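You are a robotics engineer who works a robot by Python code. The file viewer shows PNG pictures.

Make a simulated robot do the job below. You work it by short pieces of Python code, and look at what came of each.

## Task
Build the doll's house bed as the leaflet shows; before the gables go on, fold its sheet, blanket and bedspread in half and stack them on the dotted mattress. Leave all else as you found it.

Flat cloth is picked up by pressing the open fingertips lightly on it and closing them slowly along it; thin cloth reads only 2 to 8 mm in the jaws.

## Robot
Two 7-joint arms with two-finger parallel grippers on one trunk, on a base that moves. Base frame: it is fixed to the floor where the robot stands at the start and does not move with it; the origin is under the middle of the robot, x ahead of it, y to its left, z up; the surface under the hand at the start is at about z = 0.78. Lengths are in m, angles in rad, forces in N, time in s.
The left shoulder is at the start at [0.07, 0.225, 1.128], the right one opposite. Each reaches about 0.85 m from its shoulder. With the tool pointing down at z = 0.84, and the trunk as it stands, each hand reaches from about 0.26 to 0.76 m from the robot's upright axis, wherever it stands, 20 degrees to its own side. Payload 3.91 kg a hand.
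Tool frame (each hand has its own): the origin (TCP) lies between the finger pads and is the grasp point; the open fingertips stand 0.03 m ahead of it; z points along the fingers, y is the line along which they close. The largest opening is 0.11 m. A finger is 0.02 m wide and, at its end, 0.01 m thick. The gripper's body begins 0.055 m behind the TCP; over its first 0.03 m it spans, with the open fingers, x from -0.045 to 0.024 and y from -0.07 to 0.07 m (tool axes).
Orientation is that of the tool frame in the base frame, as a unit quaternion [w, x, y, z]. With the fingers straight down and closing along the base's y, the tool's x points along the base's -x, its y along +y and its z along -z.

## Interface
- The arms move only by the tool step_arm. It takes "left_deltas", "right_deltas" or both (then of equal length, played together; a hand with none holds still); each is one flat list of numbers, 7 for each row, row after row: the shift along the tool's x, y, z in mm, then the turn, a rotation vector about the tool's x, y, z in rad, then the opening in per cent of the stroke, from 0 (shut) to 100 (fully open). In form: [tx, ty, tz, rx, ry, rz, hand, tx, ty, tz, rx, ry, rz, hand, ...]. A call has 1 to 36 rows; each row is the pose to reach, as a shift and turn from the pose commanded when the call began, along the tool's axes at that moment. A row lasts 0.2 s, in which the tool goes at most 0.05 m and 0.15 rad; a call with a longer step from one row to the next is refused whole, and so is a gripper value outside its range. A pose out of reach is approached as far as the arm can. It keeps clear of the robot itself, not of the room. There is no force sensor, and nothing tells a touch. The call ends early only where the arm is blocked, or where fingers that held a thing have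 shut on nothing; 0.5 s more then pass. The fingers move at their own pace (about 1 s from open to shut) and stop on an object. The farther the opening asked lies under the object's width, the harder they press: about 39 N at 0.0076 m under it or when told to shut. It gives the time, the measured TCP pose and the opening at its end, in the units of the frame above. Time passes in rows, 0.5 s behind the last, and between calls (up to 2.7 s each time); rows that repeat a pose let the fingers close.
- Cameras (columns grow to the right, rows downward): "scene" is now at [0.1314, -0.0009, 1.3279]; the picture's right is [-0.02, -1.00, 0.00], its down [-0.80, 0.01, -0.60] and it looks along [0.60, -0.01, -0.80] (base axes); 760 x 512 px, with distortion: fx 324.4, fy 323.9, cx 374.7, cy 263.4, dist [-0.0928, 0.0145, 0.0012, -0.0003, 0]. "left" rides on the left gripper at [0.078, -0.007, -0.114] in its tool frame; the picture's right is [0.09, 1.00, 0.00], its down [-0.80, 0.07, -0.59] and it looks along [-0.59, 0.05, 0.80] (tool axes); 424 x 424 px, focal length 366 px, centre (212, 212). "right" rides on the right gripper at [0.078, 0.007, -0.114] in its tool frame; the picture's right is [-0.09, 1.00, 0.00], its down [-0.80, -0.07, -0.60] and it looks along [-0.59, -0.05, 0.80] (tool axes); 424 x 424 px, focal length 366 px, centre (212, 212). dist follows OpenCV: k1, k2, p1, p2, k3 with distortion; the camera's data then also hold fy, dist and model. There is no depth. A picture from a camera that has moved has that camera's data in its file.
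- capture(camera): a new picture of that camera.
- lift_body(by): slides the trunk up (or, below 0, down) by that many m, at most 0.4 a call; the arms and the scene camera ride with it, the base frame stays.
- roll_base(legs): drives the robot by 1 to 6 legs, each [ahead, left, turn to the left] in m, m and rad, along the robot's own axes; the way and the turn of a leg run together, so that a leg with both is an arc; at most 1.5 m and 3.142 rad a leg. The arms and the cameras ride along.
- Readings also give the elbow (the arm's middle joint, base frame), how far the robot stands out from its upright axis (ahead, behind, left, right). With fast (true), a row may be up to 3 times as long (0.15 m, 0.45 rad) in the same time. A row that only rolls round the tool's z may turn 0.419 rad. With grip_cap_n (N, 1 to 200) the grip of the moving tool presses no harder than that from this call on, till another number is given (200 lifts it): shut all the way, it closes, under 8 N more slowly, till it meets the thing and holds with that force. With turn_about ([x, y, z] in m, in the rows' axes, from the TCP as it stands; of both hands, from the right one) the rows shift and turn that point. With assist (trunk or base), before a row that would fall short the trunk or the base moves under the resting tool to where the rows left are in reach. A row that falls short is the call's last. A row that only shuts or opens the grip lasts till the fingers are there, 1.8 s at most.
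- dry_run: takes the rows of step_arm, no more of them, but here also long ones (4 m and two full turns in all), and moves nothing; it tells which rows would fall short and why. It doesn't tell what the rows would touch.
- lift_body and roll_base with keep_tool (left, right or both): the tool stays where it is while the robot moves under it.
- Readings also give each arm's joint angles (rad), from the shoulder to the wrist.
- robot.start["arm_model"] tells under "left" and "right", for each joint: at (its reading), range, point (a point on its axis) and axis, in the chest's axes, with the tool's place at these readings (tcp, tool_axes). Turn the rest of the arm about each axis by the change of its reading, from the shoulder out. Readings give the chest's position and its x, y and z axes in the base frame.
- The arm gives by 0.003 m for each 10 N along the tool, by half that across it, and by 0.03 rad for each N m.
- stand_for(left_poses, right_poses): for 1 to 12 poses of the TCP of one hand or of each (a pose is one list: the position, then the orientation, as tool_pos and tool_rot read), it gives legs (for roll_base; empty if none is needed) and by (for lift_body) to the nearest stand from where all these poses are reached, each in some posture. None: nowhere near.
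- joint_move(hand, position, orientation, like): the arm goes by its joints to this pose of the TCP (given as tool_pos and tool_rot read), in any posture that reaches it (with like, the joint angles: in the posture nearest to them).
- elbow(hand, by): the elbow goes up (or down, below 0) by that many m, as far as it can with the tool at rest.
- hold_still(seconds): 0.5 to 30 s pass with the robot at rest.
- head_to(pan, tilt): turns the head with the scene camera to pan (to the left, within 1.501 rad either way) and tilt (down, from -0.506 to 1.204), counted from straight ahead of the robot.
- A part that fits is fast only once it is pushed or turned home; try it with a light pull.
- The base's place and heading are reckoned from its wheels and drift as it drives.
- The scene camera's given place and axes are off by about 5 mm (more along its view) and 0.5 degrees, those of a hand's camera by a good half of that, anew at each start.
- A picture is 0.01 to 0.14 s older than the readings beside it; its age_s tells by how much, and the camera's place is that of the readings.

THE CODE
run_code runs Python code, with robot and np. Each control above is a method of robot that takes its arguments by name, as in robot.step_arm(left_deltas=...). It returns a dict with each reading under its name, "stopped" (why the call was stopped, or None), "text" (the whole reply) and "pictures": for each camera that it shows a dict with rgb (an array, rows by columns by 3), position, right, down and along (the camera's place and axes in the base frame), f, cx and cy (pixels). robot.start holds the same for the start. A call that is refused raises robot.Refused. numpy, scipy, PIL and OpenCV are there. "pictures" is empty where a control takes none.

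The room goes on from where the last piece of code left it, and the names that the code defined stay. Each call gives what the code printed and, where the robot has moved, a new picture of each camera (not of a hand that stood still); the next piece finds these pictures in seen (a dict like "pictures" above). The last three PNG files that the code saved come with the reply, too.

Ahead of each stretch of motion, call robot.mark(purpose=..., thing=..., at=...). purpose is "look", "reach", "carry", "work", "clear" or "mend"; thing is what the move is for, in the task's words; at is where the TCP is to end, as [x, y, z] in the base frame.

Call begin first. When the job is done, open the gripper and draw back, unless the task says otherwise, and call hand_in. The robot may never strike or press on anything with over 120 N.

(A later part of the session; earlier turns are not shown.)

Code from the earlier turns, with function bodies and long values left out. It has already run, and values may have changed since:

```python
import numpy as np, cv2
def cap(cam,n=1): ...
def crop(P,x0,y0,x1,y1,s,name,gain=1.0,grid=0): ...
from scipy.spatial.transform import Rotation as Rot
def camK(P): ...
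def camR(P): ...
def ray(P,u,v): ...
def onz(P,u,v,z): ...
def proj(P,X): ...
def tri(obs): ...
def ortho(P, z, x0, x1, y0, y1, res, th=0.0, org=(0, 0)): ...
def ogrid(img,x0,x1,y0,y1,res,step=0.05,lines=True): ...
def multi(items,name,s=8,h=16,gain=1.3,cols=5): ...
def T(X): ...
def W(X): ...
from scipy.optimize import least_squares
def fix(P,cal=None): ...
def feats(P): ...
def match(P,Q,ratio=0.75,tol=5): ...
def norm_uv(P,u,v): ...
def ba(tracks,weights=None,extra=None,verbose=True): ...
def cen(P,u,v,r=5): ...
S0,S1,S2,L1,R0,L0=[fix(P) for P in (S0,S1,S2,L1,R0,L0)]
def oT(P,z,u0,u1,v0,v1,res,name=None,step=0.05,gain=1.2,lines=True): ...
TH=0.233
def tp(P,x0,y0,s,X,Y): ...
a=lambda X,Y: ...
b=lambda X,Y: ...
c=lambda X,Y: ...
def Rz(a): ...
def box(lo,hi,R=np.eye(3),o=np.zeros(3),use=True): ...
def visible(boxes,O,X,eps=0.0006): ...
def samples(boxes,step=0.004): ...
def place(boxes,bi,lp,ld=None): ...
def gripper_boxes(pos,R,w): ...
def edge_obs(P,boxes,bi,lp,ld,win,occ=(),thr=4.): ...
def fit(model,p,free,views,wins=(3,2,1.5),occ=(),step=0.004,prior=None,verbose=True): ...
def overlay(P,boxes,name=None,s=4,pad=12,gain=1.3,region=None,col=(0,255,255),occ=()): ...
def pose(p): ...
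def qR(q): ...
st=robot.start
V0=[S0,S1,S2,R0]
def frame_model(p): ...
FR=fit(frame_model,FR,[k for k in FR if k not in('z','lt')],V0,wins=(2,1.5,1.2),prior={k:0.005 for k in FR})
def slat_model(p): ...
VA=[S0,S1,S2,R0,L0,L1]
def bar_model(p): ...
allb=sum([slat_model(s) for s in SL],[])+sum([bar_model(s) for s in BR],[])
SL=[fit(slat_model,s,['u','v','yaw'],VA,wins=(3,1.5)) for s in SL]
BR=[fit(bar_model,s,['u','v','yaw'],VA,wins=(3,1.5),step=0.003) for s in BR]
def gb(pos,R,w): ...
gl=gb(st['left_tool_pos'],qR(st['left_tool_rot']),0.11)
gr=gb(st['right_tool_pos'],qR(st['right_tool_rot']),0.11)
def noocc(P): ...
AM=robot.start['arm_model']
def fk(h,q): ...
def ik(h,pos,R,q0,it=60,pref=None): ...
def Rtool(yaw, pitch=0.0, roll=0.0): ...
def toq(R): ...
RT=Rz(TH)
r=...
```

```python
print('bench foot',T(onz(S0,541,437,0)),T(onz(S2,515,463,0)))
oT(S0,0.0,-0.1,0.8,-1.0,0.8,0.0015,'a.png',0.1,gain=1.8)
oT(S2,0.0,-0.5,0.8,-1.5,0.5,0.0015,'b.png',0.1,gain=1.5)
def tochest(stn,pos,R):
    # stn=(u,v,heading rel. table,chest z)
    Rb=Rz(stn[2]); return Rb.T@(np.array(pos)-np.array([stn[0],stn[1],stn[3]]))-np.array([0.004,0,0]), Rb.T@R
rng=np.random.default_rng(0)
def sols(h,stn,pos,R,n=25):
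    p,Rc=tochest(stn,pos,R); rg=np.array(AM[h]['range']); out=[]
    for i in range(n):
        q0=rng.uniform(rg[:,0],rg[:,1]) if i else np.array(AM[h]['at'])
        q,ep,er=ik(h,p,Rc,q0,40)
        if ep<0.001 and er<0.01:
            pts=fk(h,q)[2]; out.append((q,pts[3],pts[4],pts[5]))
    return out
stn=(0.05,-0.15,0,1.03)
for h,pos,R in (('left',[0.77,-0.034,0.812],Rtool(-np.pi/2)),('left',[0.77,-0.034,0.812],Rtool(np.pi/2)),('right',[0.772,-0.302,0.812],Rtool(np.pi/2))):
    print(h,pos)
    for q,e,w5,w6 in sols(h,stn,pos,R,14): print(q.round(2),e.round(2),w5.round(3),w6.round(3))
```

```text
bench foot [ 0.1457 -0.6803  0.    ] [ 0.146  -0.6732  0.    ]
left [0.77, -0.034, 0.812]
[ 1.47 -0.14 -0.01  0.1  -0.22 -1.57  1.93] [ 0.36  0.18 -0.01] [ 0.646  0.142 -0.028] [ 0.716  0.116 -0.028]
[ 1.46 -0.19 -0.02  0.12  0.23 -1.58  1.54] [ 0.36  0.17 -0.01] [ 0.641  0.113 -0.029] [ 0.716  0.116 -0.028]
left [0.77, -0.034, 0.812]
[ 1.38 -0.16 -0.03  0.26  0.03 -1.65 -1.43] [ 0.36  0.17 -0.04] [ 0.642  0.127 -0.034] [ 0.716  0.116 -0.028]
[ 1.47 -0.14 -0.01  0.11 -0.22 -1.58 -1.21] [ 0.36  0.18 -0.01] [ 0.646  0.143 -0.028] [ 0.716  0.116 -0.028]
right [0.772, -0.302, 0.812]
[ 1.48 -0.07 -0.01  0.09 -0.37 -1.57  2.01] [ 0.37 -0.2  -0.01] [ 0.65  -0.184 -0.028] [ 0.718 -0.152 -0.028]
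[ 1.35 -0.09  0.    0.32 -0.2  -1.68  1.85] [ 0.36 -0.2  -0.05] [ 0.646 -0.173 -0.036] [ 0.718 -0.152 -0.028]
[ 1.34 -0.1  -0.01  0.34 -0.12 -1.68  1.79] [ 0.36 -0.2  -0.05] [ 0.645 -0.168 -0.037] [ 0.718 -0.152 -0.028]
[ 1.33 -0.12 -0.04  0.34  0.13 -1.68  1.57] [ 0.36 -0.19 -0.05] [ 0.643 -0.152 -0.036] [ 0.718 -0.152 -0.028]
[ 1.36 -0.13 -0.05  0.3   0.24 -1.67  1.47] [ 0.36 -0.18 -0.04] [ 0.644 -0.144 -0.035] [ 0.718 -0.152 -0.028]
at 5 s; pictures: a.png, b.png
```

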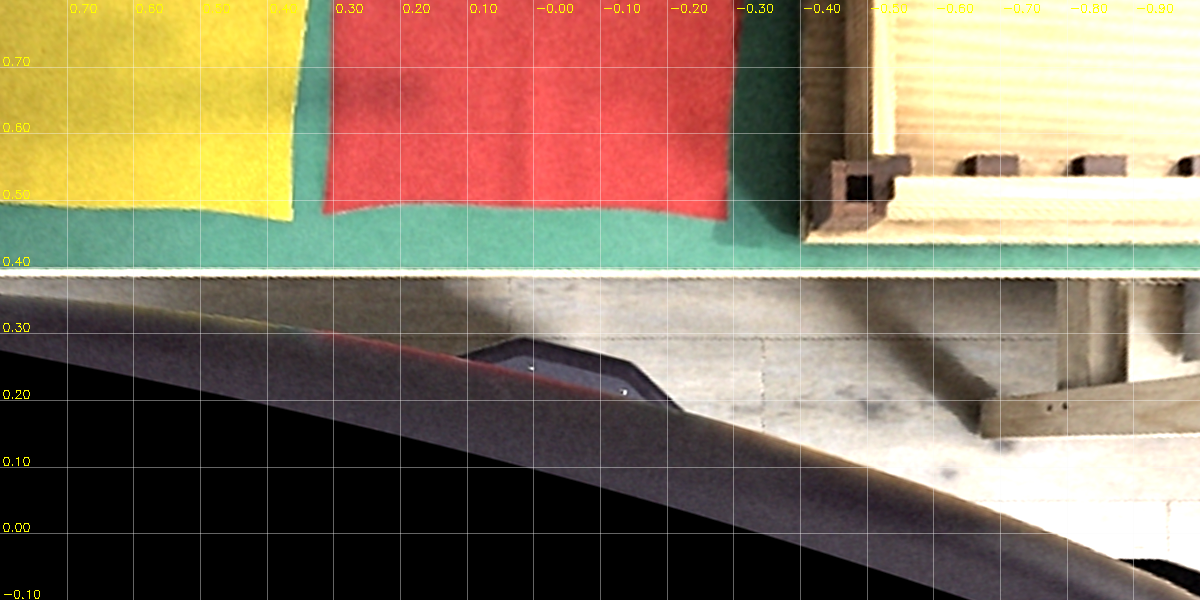

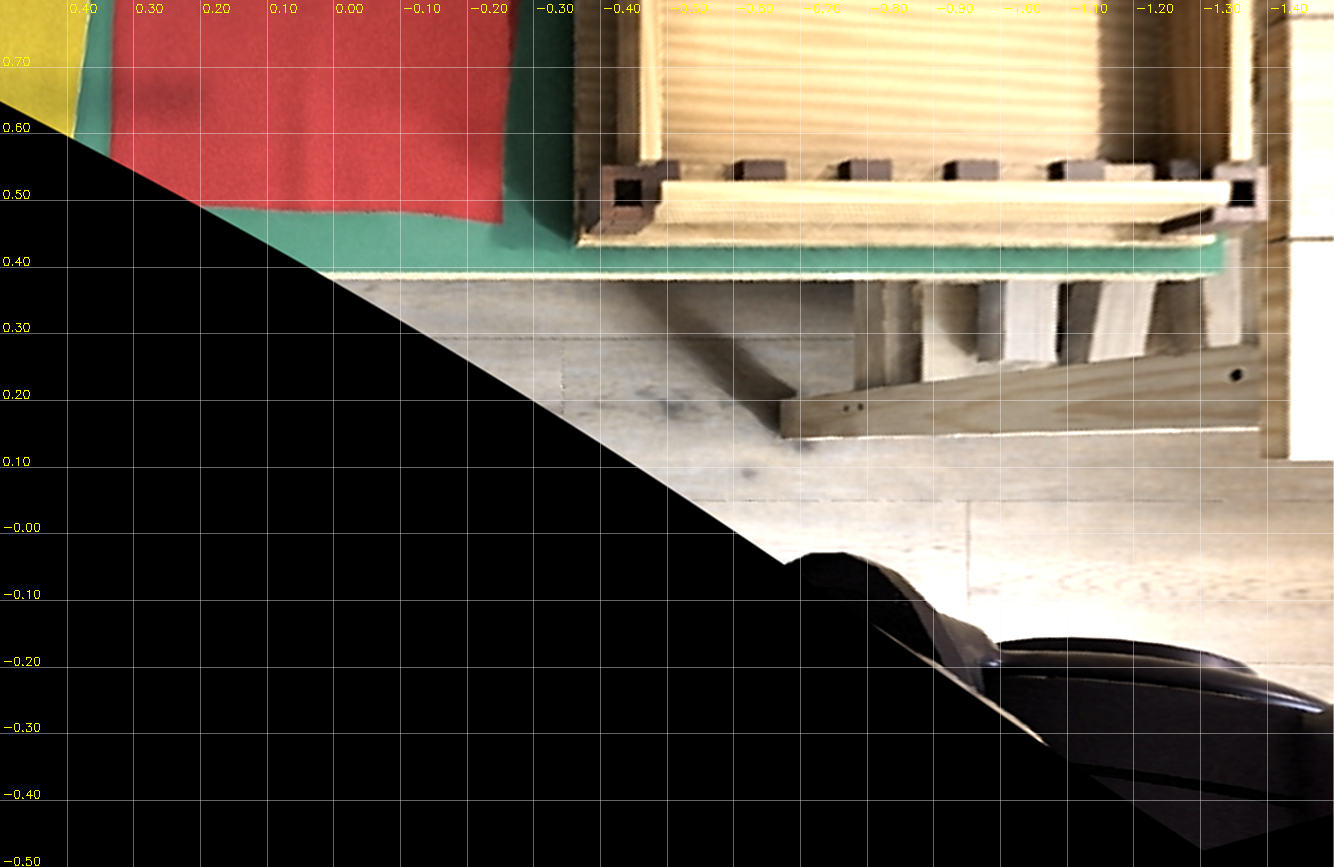

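```python
print(robot.start['left_tool_rot'],robot.start['left_tool_pos'],robot.start['left_joint angles'])
def fkf(h,q):
    m=AM[h]; R=np.eye(3); t=np.zeros(3); pts=np.zeros((7,3)); axs=np.zeros((7,3))
    P_,A_,at=m['_P'],m['_A'],m['at']
    for i in range(7):
        p=R@P_[i]+t; a=R@A_[i]; pts[i]=p; axs[i]=a
        Ri=cv2.Rodrigues(a*(q[i]-at[i]))[0]
        R=Ri@R; t=Ri@(t-p)+p
    return R@m['_t']+t,R@m['_R'],pts,axs
for h in AM:
    m=AM[h]; m['_P']=np.array(m['point']); m['_A']=np.array(m['axis']); m['_A']/=np.linalg.norm(m['_A'],axis=1)[:,None]; m['_t']=np.array(m['tcp']); m['_R']=Rot.from_matrix(np.array(m['tool_axes']).T).as_matrix(); m['_rg']=np.array(m['range'])
fk=fkf
def jac(p,pts,axs): return np.vstack([np.cross(axs,p-pts).T,axs.T*0.3])
def dik(h,pos,R,q,it=40,lam=0.02):
    q=np.array(q,float); rg=AM[h]['_rg']
    for i in range(it):
        p,Rq,pts,axs=fk(h,q)
        e=np.r_[pos-p,cv2.Rodrigues(R@Rq.T)[0].ravel()*0.3]
        if np.linalg.norm(e)<2e-4: break
        J=jac(p,pts,axs); act=np.ones(7,bool)
        for k in range(3):
            Ja=J*act; dq=Ja.T@np.linalg.solve(Ja@Ja.T+lam**2*np.eye(6),e)
            bad=((q<=rg[:,0]+1e-6)&(dq<0))|((q>=rg[:,1]-1e-6)&(dq>0))
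            if not bad.any(): break
            act&=~bad
        dq*=min(1,0.4/np.abs(dq).max()) if np.abs(dq).max()>0 else 1
        q=np.clip(q+dq,rg[:,0],rg[:,1])
    return q,np.linalg.norm(e)
OBS={'shelf':([0.612,-0.197,1.103],[0.84,0.31,1.45]),'wall':([0.8375,-2,0],[1.2,2,2]),'table':([0.235,-0.6,0.76],[0.84,0.66,0.78]),
'bed':([0.255,-0.573,0.78],[0.494,-0.183,0.841]),'gables':([0.575,-0.59,0.78],[0.82,-0.47,1.09]),'bench':([0.12,-2,0.6],[0.84,-0.6,0.82])}
def arm_spheres(h,q,w=0.06):
    p,R,pts,axs=fk(h,q); S=[]
    for t in np.linspace(0.2,1,5): S.append((*(pts[1]+(pts[3]-pts[1])*t),0.055))
    for t in np.linspace(0.15,0.85,6): S.append((*(pts[3]+(pts[4]-pts[3])*t),0.044))
    S.append((*pts[4],0.055)); S.append((*pts[5],0.046))
    for l in ([0,0,-0.15,.036],[0,0,-0.12,.034],[0.085,0,-0.12,.024],[-0.01,0.03,-0.085,.03],[-0.01,-0.03,-0.085,.03],[0.012,0.044,-0.067,.014],[0.012,-0.044,-0.067,.014],[-0.03,0.044,-0.075,.014],[-0.03,-0.044,-0.075,.014]):
        S.append((*(p+R@np.array(l[:3])),l[3]))
    return np.array(S)
def clear(h,q,stn,obs=None,names=None):
    S=arm_spheres(h,q); C=(S[:,:3]+[0.004,0,0])@Rz(stn[2]).T+[stn[0],stn[1],stn[3]]
    out={}
    for k,(lo,hi) in (obs or OBS).items():
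        if names and k not in names: continue
        d=np.linalg.norm(np.maximum(np.maximum(np.array(lo)-C,C-np.array(hi)),0),axis=1)-S[:,3]; out[k]=d.min()
    return out
def sols(h,stn,pos,R,n=40):
    p,Rc=tochest(stn,pos,R); rg=AM[h]['_rg']; out=[]
    for i in range(n):
        q,e=dik(h,p,Rc,rng.uniform(rg[:,0],rg[:,1]),60)
        if e<5e-4: out.append(q)
    return sorted(out,key=lambda q:q[2])
def show(h,stn,pos,R,n=40,k=7):
    s=sols(h,stn,pos,R,n); print('--',h,np.round(pos,3),len(s))
    if not s: return
    for i in np.unique(np.linspace(0,len(s)-1,k).astype(int)):
        q=s[i]; pts=fk(h,q)[2]; c=clear(h,q,stn); kk=sorted(c,key=c.get)[:2]
        print('  ',q.round(2),'elb',pts[3].round(2),{a:round(c[a],3) for a in kk})
stn=(0.0,-0.24,-0.52,1.1275)
show('left',stn,[0.768,-0.034,0.835],Rtool(-np.pi/2),60)
show('left',stn,[0.768,-0.034,0.835],Rtool(-np.pi/2,-0.5),60)
show('left',stn,[0.768,-0.034,0.835],Rtool(-np.pi/2,0.5),60)
show('left',stn,[0.771,-0.302,0.812],Rtool(-np.pi/2),60)
show('left',stn,[0.771,-0.302,0.812],Rtool(-np.pi/2,0.5),60)
show('left',stn,[0.374,-0.254,0.845],Rtool(np.pi),60)
show('left',stn,[0.374,-0.378,0.845],Rtool(np.pi),60)
show('left',stn,[0.36,-0.502,0.845],Rtool(np.pi,-0.5),60)
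```

```text
[0.0, 0.0, 1.0, 0.0] [0.4835, 0.2912, 1.1141] [2.714, 0.562, -2.522, 1.585, -1.463, 0.876, 2.176]
-- left [ 0.768 -0.034  0.835] 35
   [ 1.75  0.7  -2.57  0.61 -1.11  0.78 -2.6 ] elb [0.3  0.41 0.03] {'shelf': np.float64(-0.044), 'wall': np.float64(0.01)}
   [ 1.58  0.61 -2.31  0.27 -1.35  0.71 -2.89] elb [ 0.32  0.39 -0.01] {'shelf': np.float64(-0.038), 'wall': np.float64(0.01)}
   [ 1.04  0.47  0.07  0.54  1.18 -1.75  0.47] elb [ 0.31  0.36 -0.12] {'wall': np.float64(0.01), 'shelf': np.float64(0.032)}
   [ 0.81  0.47  0.27  0.9   0.44 -1.83  1.14] elb [ 0.27  0.36 -0.17] {'wall': np.float64(0.01), 'shelf': np.float64(0.032)}
   [ 0.88  0.48  0.58  0.79 -0.8  -1.83  2.15] elb [ 0.28  0.37 -0.15] {'wall': np.float64(0.01), 'shelf': np.float64(0.032)}
   [ 1.59  0.57  2.29  0.29  1.34  0.7  -0.42] elb [ 0.31  0.4  -0.01] {'shelf': np.float64(-0.039), 'wall': np.float64(0.01)}
   [ 1.86  0.47  2.57  0.82  0.73  0.9  -1.05] elb [0.32 0.37 0.06] {'shelf': np.float64(-0.044), 'wall': np.float64(0.01)}
-- left [ 0.768 -0.034  0.835] 32
   [ 1.41  0.53 -0.76  0.03 -1.29 -1.23  2.94] elb [ 0.33  0.37 -0.03] {'shelf': np.float64(-0.017), 'wall': np.float64(0.01)}
   [ 0.9   0.55 -0.42  0.74  0.81 -1.83  1.06] elb [ 0.28  0.38 -0.15] {'wall': np.float64(0.01), 'shelf': np.float64(0.055)}
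   [ 0.8   0.58 -0.22  0.9   0.26 -1.84  1.53] elb [ 0.26  0.38 -0.16] {'wall': np.float64(0.01), 'shelf': np.float64(0.055)}
   [ 0.79  0.56 -0.07  0.9  -0.23 -1.84  1.92] elb [ 0.26  0.38 -0.16] {'wall': np.float64(0.01), 'shelf': np.float64(0.052)}
   [ 1.53  0.33  1.99  0.33  1.26  0.86 -0.27] elb [ 0.34  0.34 -0.02] {'shelf': np.float64(-0.029), 'wall': np.float64(0.01)}
   [ 1.58  0.24  2.03  0.54  1.11  0.86 -0.44] elb [ 0.35  0.31 -0.  ] {'shelf': np.float64(-0.033), 'wall': np.float64(0.01)}
   [ 1.8   0.19  2.57  0.91  0.04  1.01 -1.37] elb [0.35 0.29 0.05] {'shelf': np.float64(-0.03), 'wall': np.float64(0.01)}
-- left [ 0.768 -0.034  0.835] 19
   [ 1.24  0.83 -2.57  0.04  1.09  1.41 -0.88] elb [ 0.26  0.44 -0.08] {'wall': np.float64(0.01), 'shelf': np.float64(0.047)}
   [ 1.24  0.83 -2.56  0.03  1.08  1.41 -0.88] elb [ 0.26  0.44 -0.08] {'wall': np.float64(0.009), 'shelf': np.float64(0.047)}
   [ 1.58  0.83 -2.32  0.39 -1.01  1.16 -2.75] elb [ 0.28  0.44 -0.01] {'shelf': np.float64(-0.025), 'wall': np.float64(0.01)}
   [ 1.18  0.8   0.67  0.04 -1.09 -1.47  2.26] elb [ 0.26  0.45 -0.06] {'wall': np.float64(0.01), 'shelf': np.float64(0.039)}
   [ 0.92  0.42  0.84  0.79  0.13 -1.86  1.17] elb [ 0.29  0.36 -0.15] {'wall': np.float64(0.01), 'shelf': np.float64(0.052)}
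   [ 0.93  0.42  0.91  0.8  -0.11 -1.86  1.37] elb [ 0.29  0.36 -0.15] {'wall': np.float64(0.01), 'shelf': np.float64(0.055)}
   [ 0.99  0.53  1.06  0.57 -0.83 -1.83  1.98] elb [ 0.28  0.39 -0.13] {'wall': np.float64(0.009), 'shelf': np.float64(0.055)}
-- left [ 0.771 -0.302  0.812] 20
   [ 1.33  0.23 -0.04  0.09 -0.57 -1.39  2.44] elb [ 0.35  0.29 -0.05] {'wall': np.float64(0.007), 'shelf': np.float64(0.019)}
   [ 1.27  0.22 -0.    0.18 -0.56 -1.44  2.43] elb [ 0.35  0.29 -0.07] {'wall': np.float64(0.007), 'shelf': np.float64(0.027)}
   [ 1.16  0.11  0.05  0.39  0.37 -1.55  1.59] elb [ 0.35  0.26 -0.1 ] {'wall': np.float64(0.007), 'gables': np.float64(0.059)}
   [ 1.2   0.1   0.06  0.32  0.47 -1.52  1.51] elb [ 0.35  0.26 -0.09] {'wall': np.float64(0.007), 'gables': np.float64(0.059)}
   [ 1.15  0.19  0.08  0.4  -0.36 -1.56  2.25] elb [ 0.34  0.28 -0.1 ] {'wall': np.float64(0.007), 'shelf': np.float64(0.049)}
   [ 1.27  0.09  0.09  0.2   0.55 -1.45  1.42] elb [ 0.36  0.25 -0.07] {'wall': np.float64(0.007), 'shelf': np.float64(0.057)}
   [ 1.33  0.09  0.12  0.09  0.57 -1.4   1.41] elb [ 0.36  0.26 -0.05] {'wall': np.float64(0.007), 'shelf': np.float64(0.051)}
-- left [ 0.771 -0.302  0.812] 35
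   [ 1.67  0.51 -2.57  0.72 -0.21  0.92 -1.68] elb [0.33 0.36 0.01] {'shelf': np.float64(-0.013), 'wall': np.float64(0.007)}
   [ 1.65  0.52 -2.46  0.69 -0.36  0.91 -1.82] elb [0.33 0.36 0.01] {'shelf': np.float64(-0.013), 'wall': np.float64(0.007)}
   [ 1.47  0.36 -2.06  0.24 -0.97  0.9  -2.43] elb [ 0.35  0.31 -0.04] {'shelf': np.float64(-0.003), 'wall': np.float64(0.007)}
   [ 1.47  0.36 -2.06  0.24 -0.97  0.9  -2.42] elb [ 0.35  0.32 -0.04] {'shelf': np.float64(-0.003), 'wall': np.float64(0.007)}
   [ 1.28  0.39  0.23  0.03 -0.98 -1.09  2.59] elb [ 0.34  0.34 -0.06] {'wall': np.float64(0.007), 'shelf': np.float64(0.035)}
   [ 1.11  0.06  0.63  0.57  0.67 -1.51  1.04] elb [ 0.34  0.25 -0.12] {'wall': np.float64(0.007), 'shelf': np.float64(0.057)}
   [ 1.39  0.22  0.95  0.03  0.98 -1.09  0.7 ] elb [ 0.35  0.31 -0.04] {'shelf': np.float64(0.002), 'wall': np.float64(0.007)}
-- left [ 0.374 -0.254  0.845] 13
   [ 2.38  0.55 -2.56  2.38 -0.78  0.16 -2.65] elb [0.26 0.37 0.18] {'bed': np.float64(0.057), 'table': np.float64(0.118)}
   [ 2.32  0.62 -2.49  2.37 -0.87  0.14 -2.67] elb [0.26 0.39 0.16] {'bed': np.float64(0.057), 'table': np.float64(0.118)}
   [ 2.01  0.83 -2.13  2.35 -1.21  0.05 -2.75] elb [0.27 0.43 0.08] {'bed': np.float64(0.057), 'shelf': np.float64(0.108)}
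   [ 1.69  0.91 -1.79  2.33 -1.43 -0.02 -2.78] elb [0.26 0.45 0.02] {'bed': np.float64(0.057), 'shelf': np.float64(0.101)}
   [-0.78  2.57  0.6   2.38 -0.81  0.15 -2.66] elb [0.26 0.38 0.17] {'bed': np.float64(0.057), 'table': np.float64(0.118)}
   [-0.78  2.57  0.6   2.38 -0.81  0.15 -2.66] elb [0.26 0.38 0.17] {'bed': np.float64(0.057), 'table': np.float64(0.118)}
   [-1.15  2.31  1.03  2.35 -1.22  0.05 -2.75] elb [0.27 0.44 0.08] {'bed': np.float64(0.057), 'shelf': np.float64(0.107)}
-- left [ 0.374 -0.378  0.845] 6
   [ 2.4   0.01 -2.56  2.07 -0.42  0.39 -2.34] elb [0.28 0.22 0.21] {'bed': np.float64(0.057), 'table': np.float64(0.118)}
   [ 2.37  0.04 -2.53  2.07 -0.47  0.38 -2.37] elb [0.29 0.23 0.21] {'bed': np.float64(0.057), 'table': np.float64(0.118)}
   [ 2.32  0.12 -2.47  2.06 -0.59  0.36 -2.42] elb [0.3  0.25 0.19] {'bed': np.float64(0.057), 'table': np.float64(0.118)}
   [ 1.99  0.38 -2.1   2.01 -1.08  0.2  -2.61] elb [0.33 0.32 0.11] {'bed': np.float64(0.057), 'shelf': np.float64(0.108)}
   [ 1.72  0.47 -1.8   1.97 -1.37  0.06 -2.7 ] elb [0.34 0.34 0.04] {'bed': np.float64(0.057), 'shelf': np.float64(0.088)}
   [ 1.62  0.48 -1.69  1.96 -1.46  0.01 -2.72] elb [0.34 0.35 0.01] {'bed': np.float64(0.057), 'shelf': np.float64(0.086)}
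-- left [ 0.36  -0.502  0.845] 6
   [ 2.2  -0.4  -2.25  1.69 -1.02  0.2  -2.21] elb [0.29 0.09 0.15] {'bed': np.float64(0.043), 'bench': np.float64(0.081)}
   [ 2.2  -0.4  -2.25  1.69 -1.02  0.2  -2.21] elb [0.29 0.09 0.15] {'bed': np.float64(0.043), 'bench': np.float64(0.081)}
   [ 2.02 -0.29 -2.12  1.65 -1.24  0.05 -2.32] elb [0.32 0.12 0.11] {'bed': np.float64(0.043), 'bench': np.float64(0.081)}
   [ 1.96 -0.26 -2.07  1.64 -1.31 -0.   -2.35] elb [0.33 0.13 0.1 ] {'bed': np.float64(0.043), 'bench': np.float64(0.081)}
   [ 1.85 -0.21 -1.98  1.61 -1.44 -0.11 -2.4 ] elb [0.35 0.15 0.07] {'bed': np.float64(0.043), 'bench': np.float64(0.081)}
   [ 1.85 -0.21 -1.98  1.6  -1.44 -0.11 -2.4 ] elb [0.35 0.15 0.07] {'bed': np.float64(0.043), 'bench': np.float64(0.081)}
at 5 s; pictures: none, as the robot has not moved
```

```python
def fam(h,stn,pos,R,q0s):
    p,Rc=tochest(stn,pos,R); out=[]
    for q0 in q0s:
        q,e=dik(h,p,Rc,q0,80)
        if e<5e-4: out.append(q)
    return out
ups=[np.array([j1,0.4,j3,1.2,j5,0.8,j7]) for j1 in (2.2,) for j3 in (-2.56,-2.3) for j5 in (-1.0,-0.3) for j7 in (-2.4,-1,1,2.4)]
for cz in (1.03,0.98,0.93):
  stn=(0.0,-0.24,-0.52,cz); print('=====',cz)
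  for nm,pos,R in (('s3 v',[0.768,-0.034,0.835],Rtool(-np.pi/2)),('s3 wrist right',[0.768,-0.034,0.83],Rtool(-np.pi/2,-0.55)),('s3 wrist left',[0.768,-0.034,0.83],Rtool(-np.pi/2,0.55)),
     ('s4 v',[0.771,-0.302,0.835],Rtool(-np.pi/2)),('s4 wrist left',[0.771,-0.302,0.83],Rtool(-np.pi/2,0.5)),('s2 p',[0.685,0.102,0.835],Rtool(np.pi,-0.5)),('s2 v',[0.70,0.102,0.835],Rtool(np.pi,0)),('slot1',[0.374,-0.254,0.845],Rtool(np.pi)),('slot5 p',[0.36,-0.502,0.845],Rtool(np.pi,-0.5))):
    s=[q for q in fam('left',stn,pos,R,ups) if q[2]<-1.5 and q[3]>0.15]
    c=[clear('left',q,stn)['shelf'] for q in s]
    if s: 
        i=int(np.argmax(c)); print(nm,len(s),s[i].round(2),'shelf best %.3f worst %.3f'%(max(c),min(c)))
    else: print(nm,'none')
```

```text
===== 1.03
s3 v none
s3 wrist right none
s3 wrist left 12 [ 1.9   0.88 -2.57  0.56 -1.02  1.26 -2.68] shelf best -0.001 worst -0.001
s4 v none
s4 wrist left 12 [ 1.83  0.53 -2.3   0.69 -0.85  0.94 -2.12] shelf best -0.007 worst -0.009
s2 p 8 [ 2.73  1.85 -2.3   1.54 -1.47 -0.41  1.77] shelf best 0.005 worst 0.005
s2 v none
slot1 8 [ 2.76  0.57 -2.55  2.43 -0.8   0.51 -2.62] shelf best 0.208 worst 0.169
slot5 p 8 [ 2.62 -0.4  -2.25  1.79 -0.79  0.5  -2.15] shelf best 0.330 worst 0.261
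===== 0.98
s3 v none
s3 wrist right none
s3 wrist left none
s4 v none
s4 wrist left 12 [ 1.92  0.5  -2.35  0.65 -0.92  1.02 -2.14] shelf best 0.006 worst 0.005
s2 p 7 [ 2.13  1.71 -1.75  1.54 -1.47 -0.25  1.86] shelf best 0.005 worst 0.005
s2 v none
slot1 8 [ 2.91  0.59 -2.52  2.41 -0.84  0.69 -2.64] shelf best 0.208 worst 0.191
slot5 p 8 [ 2.81 -0.4  -2.28  1.81 -0.64  0.65 -2.13] shelf best 0.367 worst 0.271
===== 0.93
s3 v none
s3 wrist right none
s3 wrist left none
s4 v none
s4 wrist left 12 [ 2.07  0.48 -2.57  0.74 -0.68  1.15 -1.89] shelf best 0.017 worst 0.014
s2 p none
s2 v none
slot1 8 [ 2.95  0.66 -2.4   2.35 -1.02  0.84 -2.72] shelf best 0.208 worst 0.208
slot5 p 8 [ 2.97 -0.4  -2.32  1.79 -0.52  0.79 -2.13] shelf best 0.392 worst 0.285
at 5 s; pictures: none, as the robot has not moved
```

```python
def downs(h):
    s=1
    return [np.array([j1,0.3,j3,1.2,j5,-1.6,j7]) for j1 in (0.4,) for j3 in (-0.5,0,0.5) for j5 in (-0.5,0.5) for j7 in (-2,0,2)]
print(sols('right',(0,0,0,1.2),[0.5,-0.22,0.83],Rtool(np.pi/2),30)[5:12])
def marg(h,q): rg=AM[h]['_rg']; return np.minimum(q-rg[:,0],rg[:,1]-q)
def best(h,stn,pos,R,names=('shelf','bed','table','gables','bench')):
    s=[q for q in fam(h,stn,pos,R,downs(h)) if abs(q[2])<1.4 and q[5]<-0.8]
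    if not s: return None
    q=max(s,key=lambda q:min(marg(h,q)[[0,1,2,4,5,6]].min(),0.5)); return q
def rep(h,stn,items):
    print('=====',stn)
    for nm,pos,R in items:
        q=best(h,stn,pos,R)
        if q is None: print(nm,'none'); continue
        c=clear(h,q,stn); c.pop('wall'); kk=sorted(c,key=c.get)[:2]
        print('%-8s'%nm,q.round(2),'elb',fk(h,q)[2][3].round(2),{a:round(float(c[a]),3) for a in kk})
slotv=lambda k:-0.378+(3-k)*0.062
items=[('s1',[0.72,0.191,0.835],Rtool(-0.43)),('s2',[0.70,0.102,0.835],Rtool(0)),('s3',[0.768,-0.034,0.812],Rtool(-np.pi/2)),('s4',[0.771,-0.302,0.812],Rtool(-np.pi/2)),('s5',[0.578,-0.288,0.812],Rtool(-np.pi/2))]+[('slot%d'%k,[0.374,slotv(k),z],Rtool(0)) for k in (1,3,5) for z in (0.845,0.90)]
rep('left',(0.02,-0.15,-0.6,1.2),items)
rep('left',(0.02,-0.10,-0.75,1.22),items)
```

```text
[array([ 1.2407,  0.742 , -1.4382,  1.5046, -1.4627, -0.2324, -2.4077]), array([ 1.2358,  0.7418, -1.4309,  1.5041, -1.4661, -0.2362, -2.4089]), array([ 0.2878,  0.1935, -0.3063,  1.6593,  0.7164, -1.9809,  1.1442]), array([ 0.2483,  0.1238, -0.1973,  1.687 ,  0.4642, -1.9499,  1.2982]), array([ 0.2338, -0.098 ,  0.127 ,  1.6955, -0.3515, -1.9411,  1.799 ]), array([ 0.313 , -0.2419,  0.3503,  1.6375, -0.8624, -2.0071,  2.1105]), array([ 0.313 , -0.242 ,  0.3504,  1.6374, -0.8627, -2.0071,  2.1107])]
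===== (0.02, -0.15, -0.6, 1.2)
s1       [ 0.4   0.51  0.85  1.14  0.01 -1.78  2.34] elb [ 0.18  0.38 -0.23] {'shelf': 0.032, 'table': 0.108}
s2       [ 0.33  0.35  0.71  1.38  0.14 -1.86  2.83] elb [ 0.17  0.34 -0.26] {'shelf': 0.032, 'table': 0.108}
s3       [ 0.78  0.33  0.27  0.75  1.04 -1.6   0.71] elb [ 0.28  0.33 -0.19] {'shelf': 0.048, 'table': 0.085}
s4 none
s5       [ 0.33 -0.05  0.02  1.51 -0.2  -1.85  2.36] elb [ 0.18  0.21 -0.28] {'bed': 0.041, 'gables': 0.073}
slot1    [-0.15  0.1  -0.41  2.18  0.09 -2.01 -2.2 ] elb [ 0.04  0.25 -0.3 ] {'bed': 0.057, 'table': 0.073}
slot1 none
slot3    [ 0.18 -0.05 -0.6   1.8   0.16 -1.99 -2.09] elb [ 0.14  0.2  -0.29] {'bed': 0.057, 'table': 0.074}
slot3 none
slot5    [ 0.49 -0.29 -0.69  1.27  0.4  -1.86 -2.19] elb [ 0.22  0.13 -0.24] {'bed': 0.057, 'gables': 0.092}
slot5    [ 0.51 -0.35 -0.56  1.37  0.02 -1.98 -1.91] elb [ 0.22  0.11 -0.23] {'bed': 0.07, 'gables': 0.092}
===== (0.02, -0.1, -0.75, 1.22)
s1       [ 0.26  0.46  1.04  1.24 -0.04 -1.77  2.4 ] elb [ 0.14  0.37 -0.25] {'shelf': 0.032, 'table': 0.108}
s2       [ 0.21  0.33  0.83  1.45  0.21 -1.84  2.82] elb [ 0.14  0.33 -0.27] {'shelf': 0.032, 'table': 0.108}
s3       [ 0.66  0.37  0.38  0.84  1.05 -1.61  0.74] elb [ 0.25  0.34 -0.21] {'shelf': 0.049, 'table': 0.085}
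s4 none
s5       [ 0.31 -0.01  0.09  1.48 -0.15 -1.8   2.39] elb [ 0.18  0.22 -0.28] {'bed': 0.041, 'gables': 0.073}
slot1    [-0.15  0.12 -0.37  2.12  0.15 -1.95 -2.15] elb [ 0.04  0.25 -0.3 ] {'bed': 0.057, 'table': 0.087}
slot1 none
slot3    [ 0.2  -0.04 -0.53  1.73  0.21 -1.93 -2.06] elb [ 0.14  0.2  -0.29] {'bed': 0.057, 'table': 0.096}
slot3 none
slot5    [ 0.54 -0.28 -0.55  1.17  0.34 -1.78 -2.12] elb [ 0.23  0.13 -0.24] {'bed': 0.057, 'gables': 0.092}
slot5    [ 0.58 -0.28 -0.53  1.27  0.24 -1.91 -2.03] elb [ 0.24  0.13 -0.23] {'gables': 0.092, 'bed': 0.096}
at 5 s; pictures: none, as the robot has not moved
```

```python
def nullopt(h,p,Rc,q,it=12):
    rg=AM[h]['_rg']
    q,e=dik(h,p,Rc,q,60)
    if e>5e-4: return None
    def cost(q):
        m=marg(h,q); return np.sum(np.exp(-m[[0,1,2,4,5,6]]/0.15))
    for i in range(it):
        pp,Rq,pts,axs=fk(h,q); n=np.linalg.svd(jac(pp,pts,axs))[2][-1]
        c0=cost(q); bestq=None
        for s in (0.15,-0.15):
            q2,e=dik(h,p,Rc,np.clip(q+s*n,rg[:,0],rg[:,1]),8)
            if e<5e-4 and cost(q2)<c0-1e-4: c0=cost(q2); bestq=q2
        if bestq is None: break
        q=bestq
    return q
def bq(h,stn,pos,R):
    p,Rc=tochest(stn,pos,R)
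    for j7 in (0.,2.,-2.):
        q=nullopt(h,p,Rc,np.array([0.4,0.2,0,1.3,0,-1.7,j7]))
        if q is not None and abs(q[2])<1.4 and q[5]<-0.6: return q
def rep(h,stn,items):
    print('=====',stn)
    for nm,pos,R in items:
        q=bq(h,stn,pos,R)
        if q is None: print(nm,'none'); continue
        c=clear(h,q,stn); c.pop('wall'); kk=sorted(c,key=c.get)[:2]
        print('%-8s'%nm,q.round(2),'elb',fk(h,q)[2][3].round(2),{a:round(float(c[a]),3) for a in kk})
it1=[('s1',[0.72,0.191,0.812],Rtool(np.pi-0.43)),('s2',[0.70,0.102,0.812],Rtool(np.pi)),('s3',[0.768,-0.034,0.812],Rtool(np.pi/2))]+[('slot%d'%k,[0.374,slotv(k),z],Rtool(np.pi)) for k in (1,3) for z in (0.845,0.885)]
it2=[('s4',[0.771,-0.302,0.812],Rtool(np.pi/2)),('s5',[0.578,-0.288,0.812],Rtool(np.pi/2))]+[('slot%d'%k,[0.374,slotv(k),z],Rtool(np.pi)) for k in (4,5) for z in (0.845,0.885)]
rep('left',(0.0,-0.07,-0.65,1.23),it1)
rep('left',(0.015,-0.22,-0.75,1.23),it2)
rep('left',(0.015,-0.22,-0.75,1.25),it1)
```

```text
===== (0.0, -0.07, -0.65, 1.23)
s1       [ 0.42  0.51  0.89  0.97 -0.72 -1.63 -0.05] elb [ 0.18  0.38 -0.23] {'shelf': 0.051, 'table': 0.085}
s2       [ 0.35  0.3   0.65  1.26  0.07 -1.71 -0.13] elb [ 0.18  0.32 -0.26] {'shelf': 0.055, 'table': 0.085}
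s3       [ 0.82  0.48  0.26  0.54 -0.79 -1.41 -0.66] elb [ 0.27  0.37 -0.16] {'shelf': 0.023, 'table': 0.085}
slot1    [ 0.02  0.03 -0.45  1.91  0.11 -1.92  0.99] elb [ 0.09  0.22 -0.3 ] {'bed': 0.057, 'table': 0.098}
slot1 none
slot3    [ 0.37 -0.14 -0.63  1.45  0.41 -1.85  0.89] elb [ 0.19  0.17 -0.27] {'bed': 0.057, 'table': 0.118}
slot3    [ 0.39 -0.15 -0.6   1.52  0.28 -1.95  1.  ] elb [ 0.2   0.17 -0.27] {'bed': 0.097, 'table': 0.13}
===== (0.015, -0.22, -0.75, 1.23)
s4       [ 0.87  0.43  0.17  0.5  -0.82 -1.38 -0.46] elb [ 0.29  0.35 -0.16] {'shelf': 0.017, 'table': 0.085}
s5       [ 0.08  0.08  0.18  1.71  0.27 -1.82 -1.27] elb [ 0.11  0.25 -0.3 ] {'bed': 0.041, 'table': 0.085}
slot4    [ 0.04  0.04 -0.45  1.9   0.15 -1.92  1.05] elb [ 0.1   0.23 -0.3 ] {'bed': 0.055, 'table': 0.096}
slot4 none
slot5    [ 0.2  -0.05 -0.51  1.69  0.19 -1.89  1.08] elb [ 0.14  0.2  -0.29] {'bed': 0.046, 'bench': 0.093}
slot5    [ 0.25 -0.05 -0.52  1.75  0.19 -2.    1.09] elb [ 0.16  0.2  -0.28] {'bed': 0.049, 'table': 0.11}
===== (0.015, -0.22, -0.75, 1.25)
s1       [ 0.19  0.91  1.13  0.49 -0.77 -1.34 -0.23] elb [ 0.11  0.47 -0.17] {'shelf': 0.028, 'table': 0.085}
s2       [ 0.21  0.52  1.21  1.06 -0.66 -1.62  0.15] elb [ 0.13  0.39 -0.24] {'shelf': 0.05, 'table': 0.085}
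s3       [ 0.45  0.6   0.79  0.79 -0.79 -1.5  -0.98] elb [ 0.18  0.41 -0.21] {'shelf': 0.041, 'table': 0.085}
slot1    [-0.54  0.16 -0.14  2.32  0.33 -1.77  0.63] elb [-0.07  0.27 -0.26] {'bed': 0.057, 'table': 0.118}
slot1    [-0.52  0.12 -0.09  2.41  0.19 -1.89  0.71] elb [-0.06  0.26 -0.27] {'bed': 0.097, 'table': 0.158}
slot3    [-0.16  0.1  -0.35  2.04  0.13 -1.86  0.99] elb [ 0.04  0.25 -0.3 ] {'bed': 0.057, 'table': 0.118}
slot3    [-0.12  0.09 -0.35  2.12  0.11 -1.98  1.01] elb [ 0.05  0.25 -0.3 ] {'bed': 0.097, 'table': 0.117}
at 5 s; pictures: none, as the robot has not moved
```

```python
r_=ray(L1,467,220); o_=T(L1['position']); r_=T(r_); print('leaflet top',o_+r_*(-0.177-o_[1])/r_[1])
r_=T(ray(L1,620,375)); print('gable apex',o_+r_*(-0.49-o_[1])/r_[1])
print('shelf left', T(onz(S0,88,135,1.105)), T(onz(S1,407,68,1.105)))
def simj(h,stn,q0,q1,n=12):
    for t in np.linspace(0,1,n):
        q=np.array(q0)+(np.array(q1)-q0)*t; p,R,pts,ax=fk(h,q)
        pt=Rz(stn[2])@(p+[0.004,0,0])+[stn[0],stn[1],stn[3]]
        c=clear(h,q,stn); kk=sorted(c,key=c.get)[:2]
        print(round(t,2),pt.round(3),(Rz(stn[2])@R[:,2]).round(2),{a:round(float(c[a]),3) for a in kk})
q0=np.array(st['left_joint angles'])
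stA=(0.015,-0.22,-0.75,1.25)
q1=bq('left',stA,[0.55,-0.29,0.93],Rtool(np.pi*0.6,-0.0)); print(q1)
simj('left',stA,q0,q1)
```

```text
leaflet top [ 0.7703 -0.177   1.3848]
gable apex [ 0.7232 -0.49    1.0799]
shelf left [0.6239 0.2641 1.105 ] [0.6082 0.243  1.105 ]
None
Traceback (most recent call last):
  File "code22", line 14, in <module>
    simj('left',stA,q0,q1)
    ~~~~^^^^^^^^^^^^^^^^^^
  File "code22", line 7, in simj
    q=np.array(q0)+(np.array(q1)-q0)*t; p,R,pts,ax=fk(h,q)
                    ~~~~~~~~~~~~^~~
TypeError: unsupported operand type(s) for -: 'NoneType' and 'float'
at 5 s; pictures: none, as the robot has not moved
```

```python
OBS['shelf']=([0.610,-0.197,1.103],[0.84,0.28,1.40])
OBS['gables']=([0.575,-0.59,0.78],[0.82,-0.455,1.10])
for pos,R in (([0.575,-0.27,0.90],Rtool(np.pi/2,-0.2)),([0.56,-0.25,0.92],Rtool(np.pi*0.6,-0.3))):
    q1=bq('left',stA,pos,R); print(q1)
    if q1 is not None: simj('left',stA,q0,q1)
```

```text
[ 0.1108 -0.0449  0.3912  1.9214  0.2783 -1.9524 -1.4642]
0.0 [ 0.564 -0.335  1.24 ] [ 0. -0. -1.] {'shelf': 0.086, 'wall': 0.208}
0.09 [ 0.539 -0.438  1.192] [ 0.13 -0.09 -0.99] {'shelf': 0.126, 'gables': 0.152}
0.18 [ 0.472 -0.544  1.157] [ 0.12 -0.31 -0.94] {'shelf': 0.096, 'gables': 0.131}
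0.27 [ 0.379 -0.632  1.156] [-0.01 -0.58 -0.82] {'shelf': 0.08, 'gables': 0.153}
0.36 [ 0.295 -0.691  1.2  ] [-0.16 -0.8  -0.58] {'shelf': 0.079, 'gables': 0.204}
0.45 [ 0.264 -0.72   1.275] [-0.18 -0.95 -0.27] {'shelf': 0.088, 'gables': 0.212}
0.55 [ 0.307 -0.72   1.343] [-0.01 -1.   -0.02] {'shelf': 0.102, 'gables': 0.182}
0.64 [ 0.413 -0.692  1.358] [ 0.3  -0.95  0.02] {'shelf': 0.123, 'gables': 0.175}
0.73 [ 0.536 -0.63   1.296] [ 0.56 -0.81 -0.18] {'shelf': 0.156, 'gables': 0.158}
0.82 [ 0.622 -0.533  1.169] [ 0.62 -0.58 -0.54] {'gables': 0.058, 'bed': 0.116}
0.91 [ 0.635 -0.407  1.021] [ 0.39 -0.34 -0.85] {'gables': 0.033, 'shelf': 0.066}
1.0 [ 0.575 -0.27   0.9  ] [ 0.   -0.2  -0.98] {'shelf': 0.006, 'bed': 0.065}
[ 0.027  -0.0906  0.4195  2.0849  0.4298 -1.9253 -1.3265]
0.0 [ 0.564 -0.335  1.24 ] [ 0. -0. -1.] {'shelf': 0.086, 'wall': 0.208}
0.09 [ 0.532 -0.44   1.186] [ 0.12 -0.08 -0.99] {'shelf': 0.125, 'gables': 0.146}
0.18 [ 0.454 -0.546  1.146] [ 0.09 -0.31 -0.95] {'shelf': 0.095, 'gables': 0.128}
0.27 [ 0.347 -0.631  1.145] [-0.08 -0.57 -0.81] {'shelf': 0.08, 'gables': 0.161}
0.36 [ 0.251 -0.684  1.196] [-0.26 -0.79 -0.55] {'shelf': 0.082, 'gables': 0.226}
0.45 [ 0.215 -0.706  1.284] [-0.29 -0.94 -0.2 ] {'shelf': 0.093, 'gables': 0.203}
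0.55 [ 0.264 -0.702  1.364] [-0.1  -0.99  0.08] {'shelf': 0.11, 'gables': 0.178}
0.64 [ 0.381 -0.672  1.386] [ 0.25 -0.96  0.13] {'shelf': 0.133, 'gables': 0.183}
0.73 [ 0.515 -0.609  1.322] [ 0.55 -0.83 -0.08] {'bed': 0.151, 'gables': 0.165}
0.82 [ 0.606 -0.512  1.19 ] [ 0.63 -0.62 -0.46] {'gables': 0.083, 'bed': 0.104}
0.91 [ 0.62  -0.386  1.039] [ 0.44 -0.41 -0.8 ] {'gables': 0.052, 'shelf': 0.06}
1.0 [ 0.56 -0.25  0.92] [ 0.09 -0.28 -0.96] {'shelf': 0.021, 'bed': 0.069}
at 5 s; pictures: none, as the robot has not moved
```

```python
def swivel(h,stn,pos,R,q,n=80):
    p,Rc=tochest(stn,pos,R); rg=AM[h]['_rg']; q,e=dik(h,p,Rc,q,80); print('start',q.round(2),e)
    last=None
    for i in range(n):
        pp,Rq,pts,axs=fk(h,q); nn=np.linalg.svd(jac(pp,pts,axs))[2][-1]
        dz=(fk(h,q+nn*1e-3)[2][3]-pts[3])[2]
        nn=nn*(-np.sign(dz))
        q2,e=dik(h,p,Rc,np.clip(q+0.08*nn,rg[:,0],rg[:,1]),10)
        if e>5e-4 or fk(h,q2)[2][3][2]>pts[3][2]-2e-4: break
        q=q2
        if i%6==0: print(q.round(2),fk(h,q)[2][3].round(2),round(clear(h,q,stn)['shelf'],3))
    print('end',q.round(2),fk(h,q)[2][3].round(2)); return q
qq=swivel('left',stA,[0.54,-0.27,0.95],Rtool(np.radians(140),-0.6),q0)
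```

```text
start [ 2.24  1.64 -2.57  2.33 -0.83 -0.61  2.07] 1.8282400463628728e-05
end [ 2.24  1.64 -2.57  2.33 -0.83 -0.61  2.07] [ 0.07  0.52 -0.02]
at 5 s; pictures: none, as the robot has not moved
```

```python
from scipy.spatial.transform import Slerp
def path(wps,v=0.04,w=0.13,smooth=2.0,hold=0):
    """wps: list of dicts/tuples; each waypoint = list of (pos,R,grip) per hand, plus optional speed. returns rows per hand"""
    nh=len(wps[0]['h']); ts=[0.]
    for a,b in zip(wps[:-1],wps[1:]):
        d=b.get('t',0.01)
        for (p0,R0_,g0),(p1,R1_,g1) in zip(a['h'],b['h']):
            d=max(d,np.linalg.norm(np.array(p1)-p0)/b.get('v',v),Rot.from_matrix(R1_@R0_.T).magnitude()/b.get('w',w))
        ts.append(ts[-1]+d)
    ts=np.array(ts); n=int(np.ceil(ts[-1]+smooth-1e-6)); ts*=(n-smooth)/ts[-1]
    out=[]
    for k in range(nh):
        P_=np.array([x['h'][k][0] for x in wps],float); G=np.array([x['h'][k][2] for x in wps],float)
        sl=Slerp(ts,Rot.from_matrix([x['h'][k][1] for x in wps])); rows=[]
        for i in range(1,n+1):
            t=np.clip(i-np.linspace(0,smooth,9),0,ts[-1])
            rows.append((np.array([np.interp(t,ts,P_[:,j]).mean() for j in range(3)]),sl(t).mean().as_matrix(),float(np.interp(min(i,ts[-1]),ts,G))))
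        rows+=[rows[-1]]*hold
        out.append(rows)
    return out
def simrows(h,stn,q,rows,every=2,names=None):
    for i,(p,R,g) in enumerate(rows):
        pc,Rc=tochest(stn,p,R); q,e=dik(h,pc,Rc,q,30)
        c=clear(h,q,stn,names=names); kk=sorted(c,key=c.get)[:2]
        if i%every==0 or i==len(rows)-1 or e>1e-3: print(i,p.round(3),q.round(2),'e%.3f'%e,fk(h,q)[2][3].round(2),{a:round(float(c[a]),3) for a in kk})
    return q
LAST=dict(robot.start)
def cur(h,r=None):
    r=r or LAST; return T(r[h+'_tool_pos']),Rz(TH).T@qR(r[h+'_tool_rot'])
def stnow():
    c=T(LAST['chest position']); x=T(LAST['chest axes'][0]); hd=np.arctan2(x[1],x[0]); return (c[0]-0.004*np.cos(hd),c[1]-0.004*np.sin(hd),hd,c[2])
s0=stnow(); print(s0)
p,R=cur('left')
P1=([0.60,0.20,0.93],Rtool(np.pi-0.35,-0.65))
rows=path([{'h':[(p,R,100)]},{'h':[([0.555,0.19,1.0],Rtool(np.pi-0.3,-0.45),70)]},{'h':[(*P1,50)]}])[0]
qa=simrows('left',s0,q0,rows)
qb=swivel('left',s0,*P1,qa)
rows=path([{'h':[(*P1,50)]},{'h':[([0.68,0.20,0.85],Rtool(np.pi-0.43,-0.25),50)]},{'h':[([0.72,0.191,0.83],Rtool(np.pi-0.43),50)]},{'h':[([0.72,0.191,0.812],Rtool(np.pi-0.43),50)]}])[0]
simrows('left',s0,qb,rows,1)
```

```text
(np.float64(9.235899697624837e-05), np.float64(0.00038919123278607047), np.float64(-0.233), np.float64(1.1275))
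0 [0.539 0.173 1.106] [ 2.7   0.6  -2.51  1.62 -1.42  0.82  2.22] e0.000 [0.19 0.38 0.22] {'shelf': 0.02, 'wall': 0.247}
2 [0.547 0.181 1.053] [ 2.73  0.85 -2.51  1.88 -1.23  0.49  2.38] e0.000 [0.16 0.44 0.19] {'shelf': 0.027, 'wall': 0.254}
4 [0.563 0.191 0.992] [ 2.69  1.09 -2.57  2.05 -1.07  0.1   2.34] e0.000 [0.14 0.49 0.13] {'shelf': 0.037, 'table': 0.253}
6 [0.594 0.199 0.939] [ 2.51  1.25 -2.57  2.03 -0.86 -0.14  2.14] e0.000 [0.14 0.51 0.08] {'shelf': 0.07, 'table': 0.182}
7 [0.6  0.2  0.93] [ 2.48  1.26 -2.57  2.02 -0.81 -0.17  2.1 ] e0.000 [0.14 0.51 0.07] {'shelf': 0.073, 'table': 0.17}
start [ 2.48  1.26 -2.57  2.02 -0.81 -0.17  2.1 ] 4.601138278393217e-05
[ 2.43  1.28 -2.51  2.02 -0.83 -0.18  2.09] [0.14 0.51 0.06] 0.073
[ 2.14  1.35 -2.15  2.01 -0.93 -0.22  2.04] [0.14 0.51 0.03] 0.073
[ 1.82  1.38 -1.8   2.01 -0.99 -0.25  2.01] [0.14 0.52 0.02] 0.073
[ 1.51  1.39 -1.45  2.   -1.04 -0.28  1.98] [ 0.14  0.52 -0.  ] 0.073
[ 1.19  1.37 -1.1   1.99 -1.1  -0.31  1.96] [ 0.14  0.52 -0.02] 0.073
[ 0.89  1.32 -0.74  1.98 -1.18 -0.35  1.92] [ 0.14  0.51 -0.04] 0.073
[ 0.63  1.2  -0.39  1.96 -1.3  -0.43  1.87] [ 0.15  0.5  -0.08] 0.073
end [ 0.5   1.02 -0.15  1.94 -1.47 -0.55  1.81] [ 0.16  0.48 -0.13]
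0 [0.607 0.2   0.923] [ 0.57  1.03 -0.23  1.89 -1.47 -0.53  1.8 ] e0.000 [ 0.17  0.48 -0.12] {'shelf': 0.064, 'table': 0.168}
1 [0.623 0.2   0.907] [ 0.74  1.02 -0.43  1.75 -1.47 -0.49  1.77] e0.000 [ 0.19  0.48 -0.11] {'shelf': 0.035, 'table': 0.163}
2 [0.647 0.2   0.883] [ 0.97  0.98 -0.71  1.53 -1.47 -0.43  1.7 ] e0.000 [ 0.22  0.47 -0.09] {'shelf': -0.011, 'table': 0.145}
3 [0.67  0.2   0.861] [ 1.17  0.89 -0.96  1.27 -1.47 -0.36  1.63] e0.000 [ 0.26  0.45 -0.07] {'shelf': -0.055, 'table': 0.128}
4 [0.691 0.197 0.845] [ 1.36  0.74 -1.22  0.97 -1.47 -0.24  1.54] e0.000 [ 0.3   0.41 -0.04] {'shelf': -0.055, 'wall': 0.1}
5 [0.709 0.194 0.833] [ 1.49  0.51 -1.48  0.55 -1.47 -0.07  1.41] e0.000 [ 0.34  0.35 -0.02] {'shelf': -0.049, 'wall': 0.074}
6 [0.718 0.191 0.82 ] [ 1.55  0.24 -2.26  0.26 -1.32  0.66  1.49] e0.000 [ 0.36  0.28 -0.02] {'shelf': -0.022, 'wall': 0.06}
7 [0.72  0.191 0.812] [ 1.54  0.22 -2.4   0.28 -1.24  0.79  1.58] e0.000 [ 0.36  0.28 -0.02] {'shelf': -0.011, 'wall': 0.058}
at 5 s; pictures: none, as the robot has not moved
```

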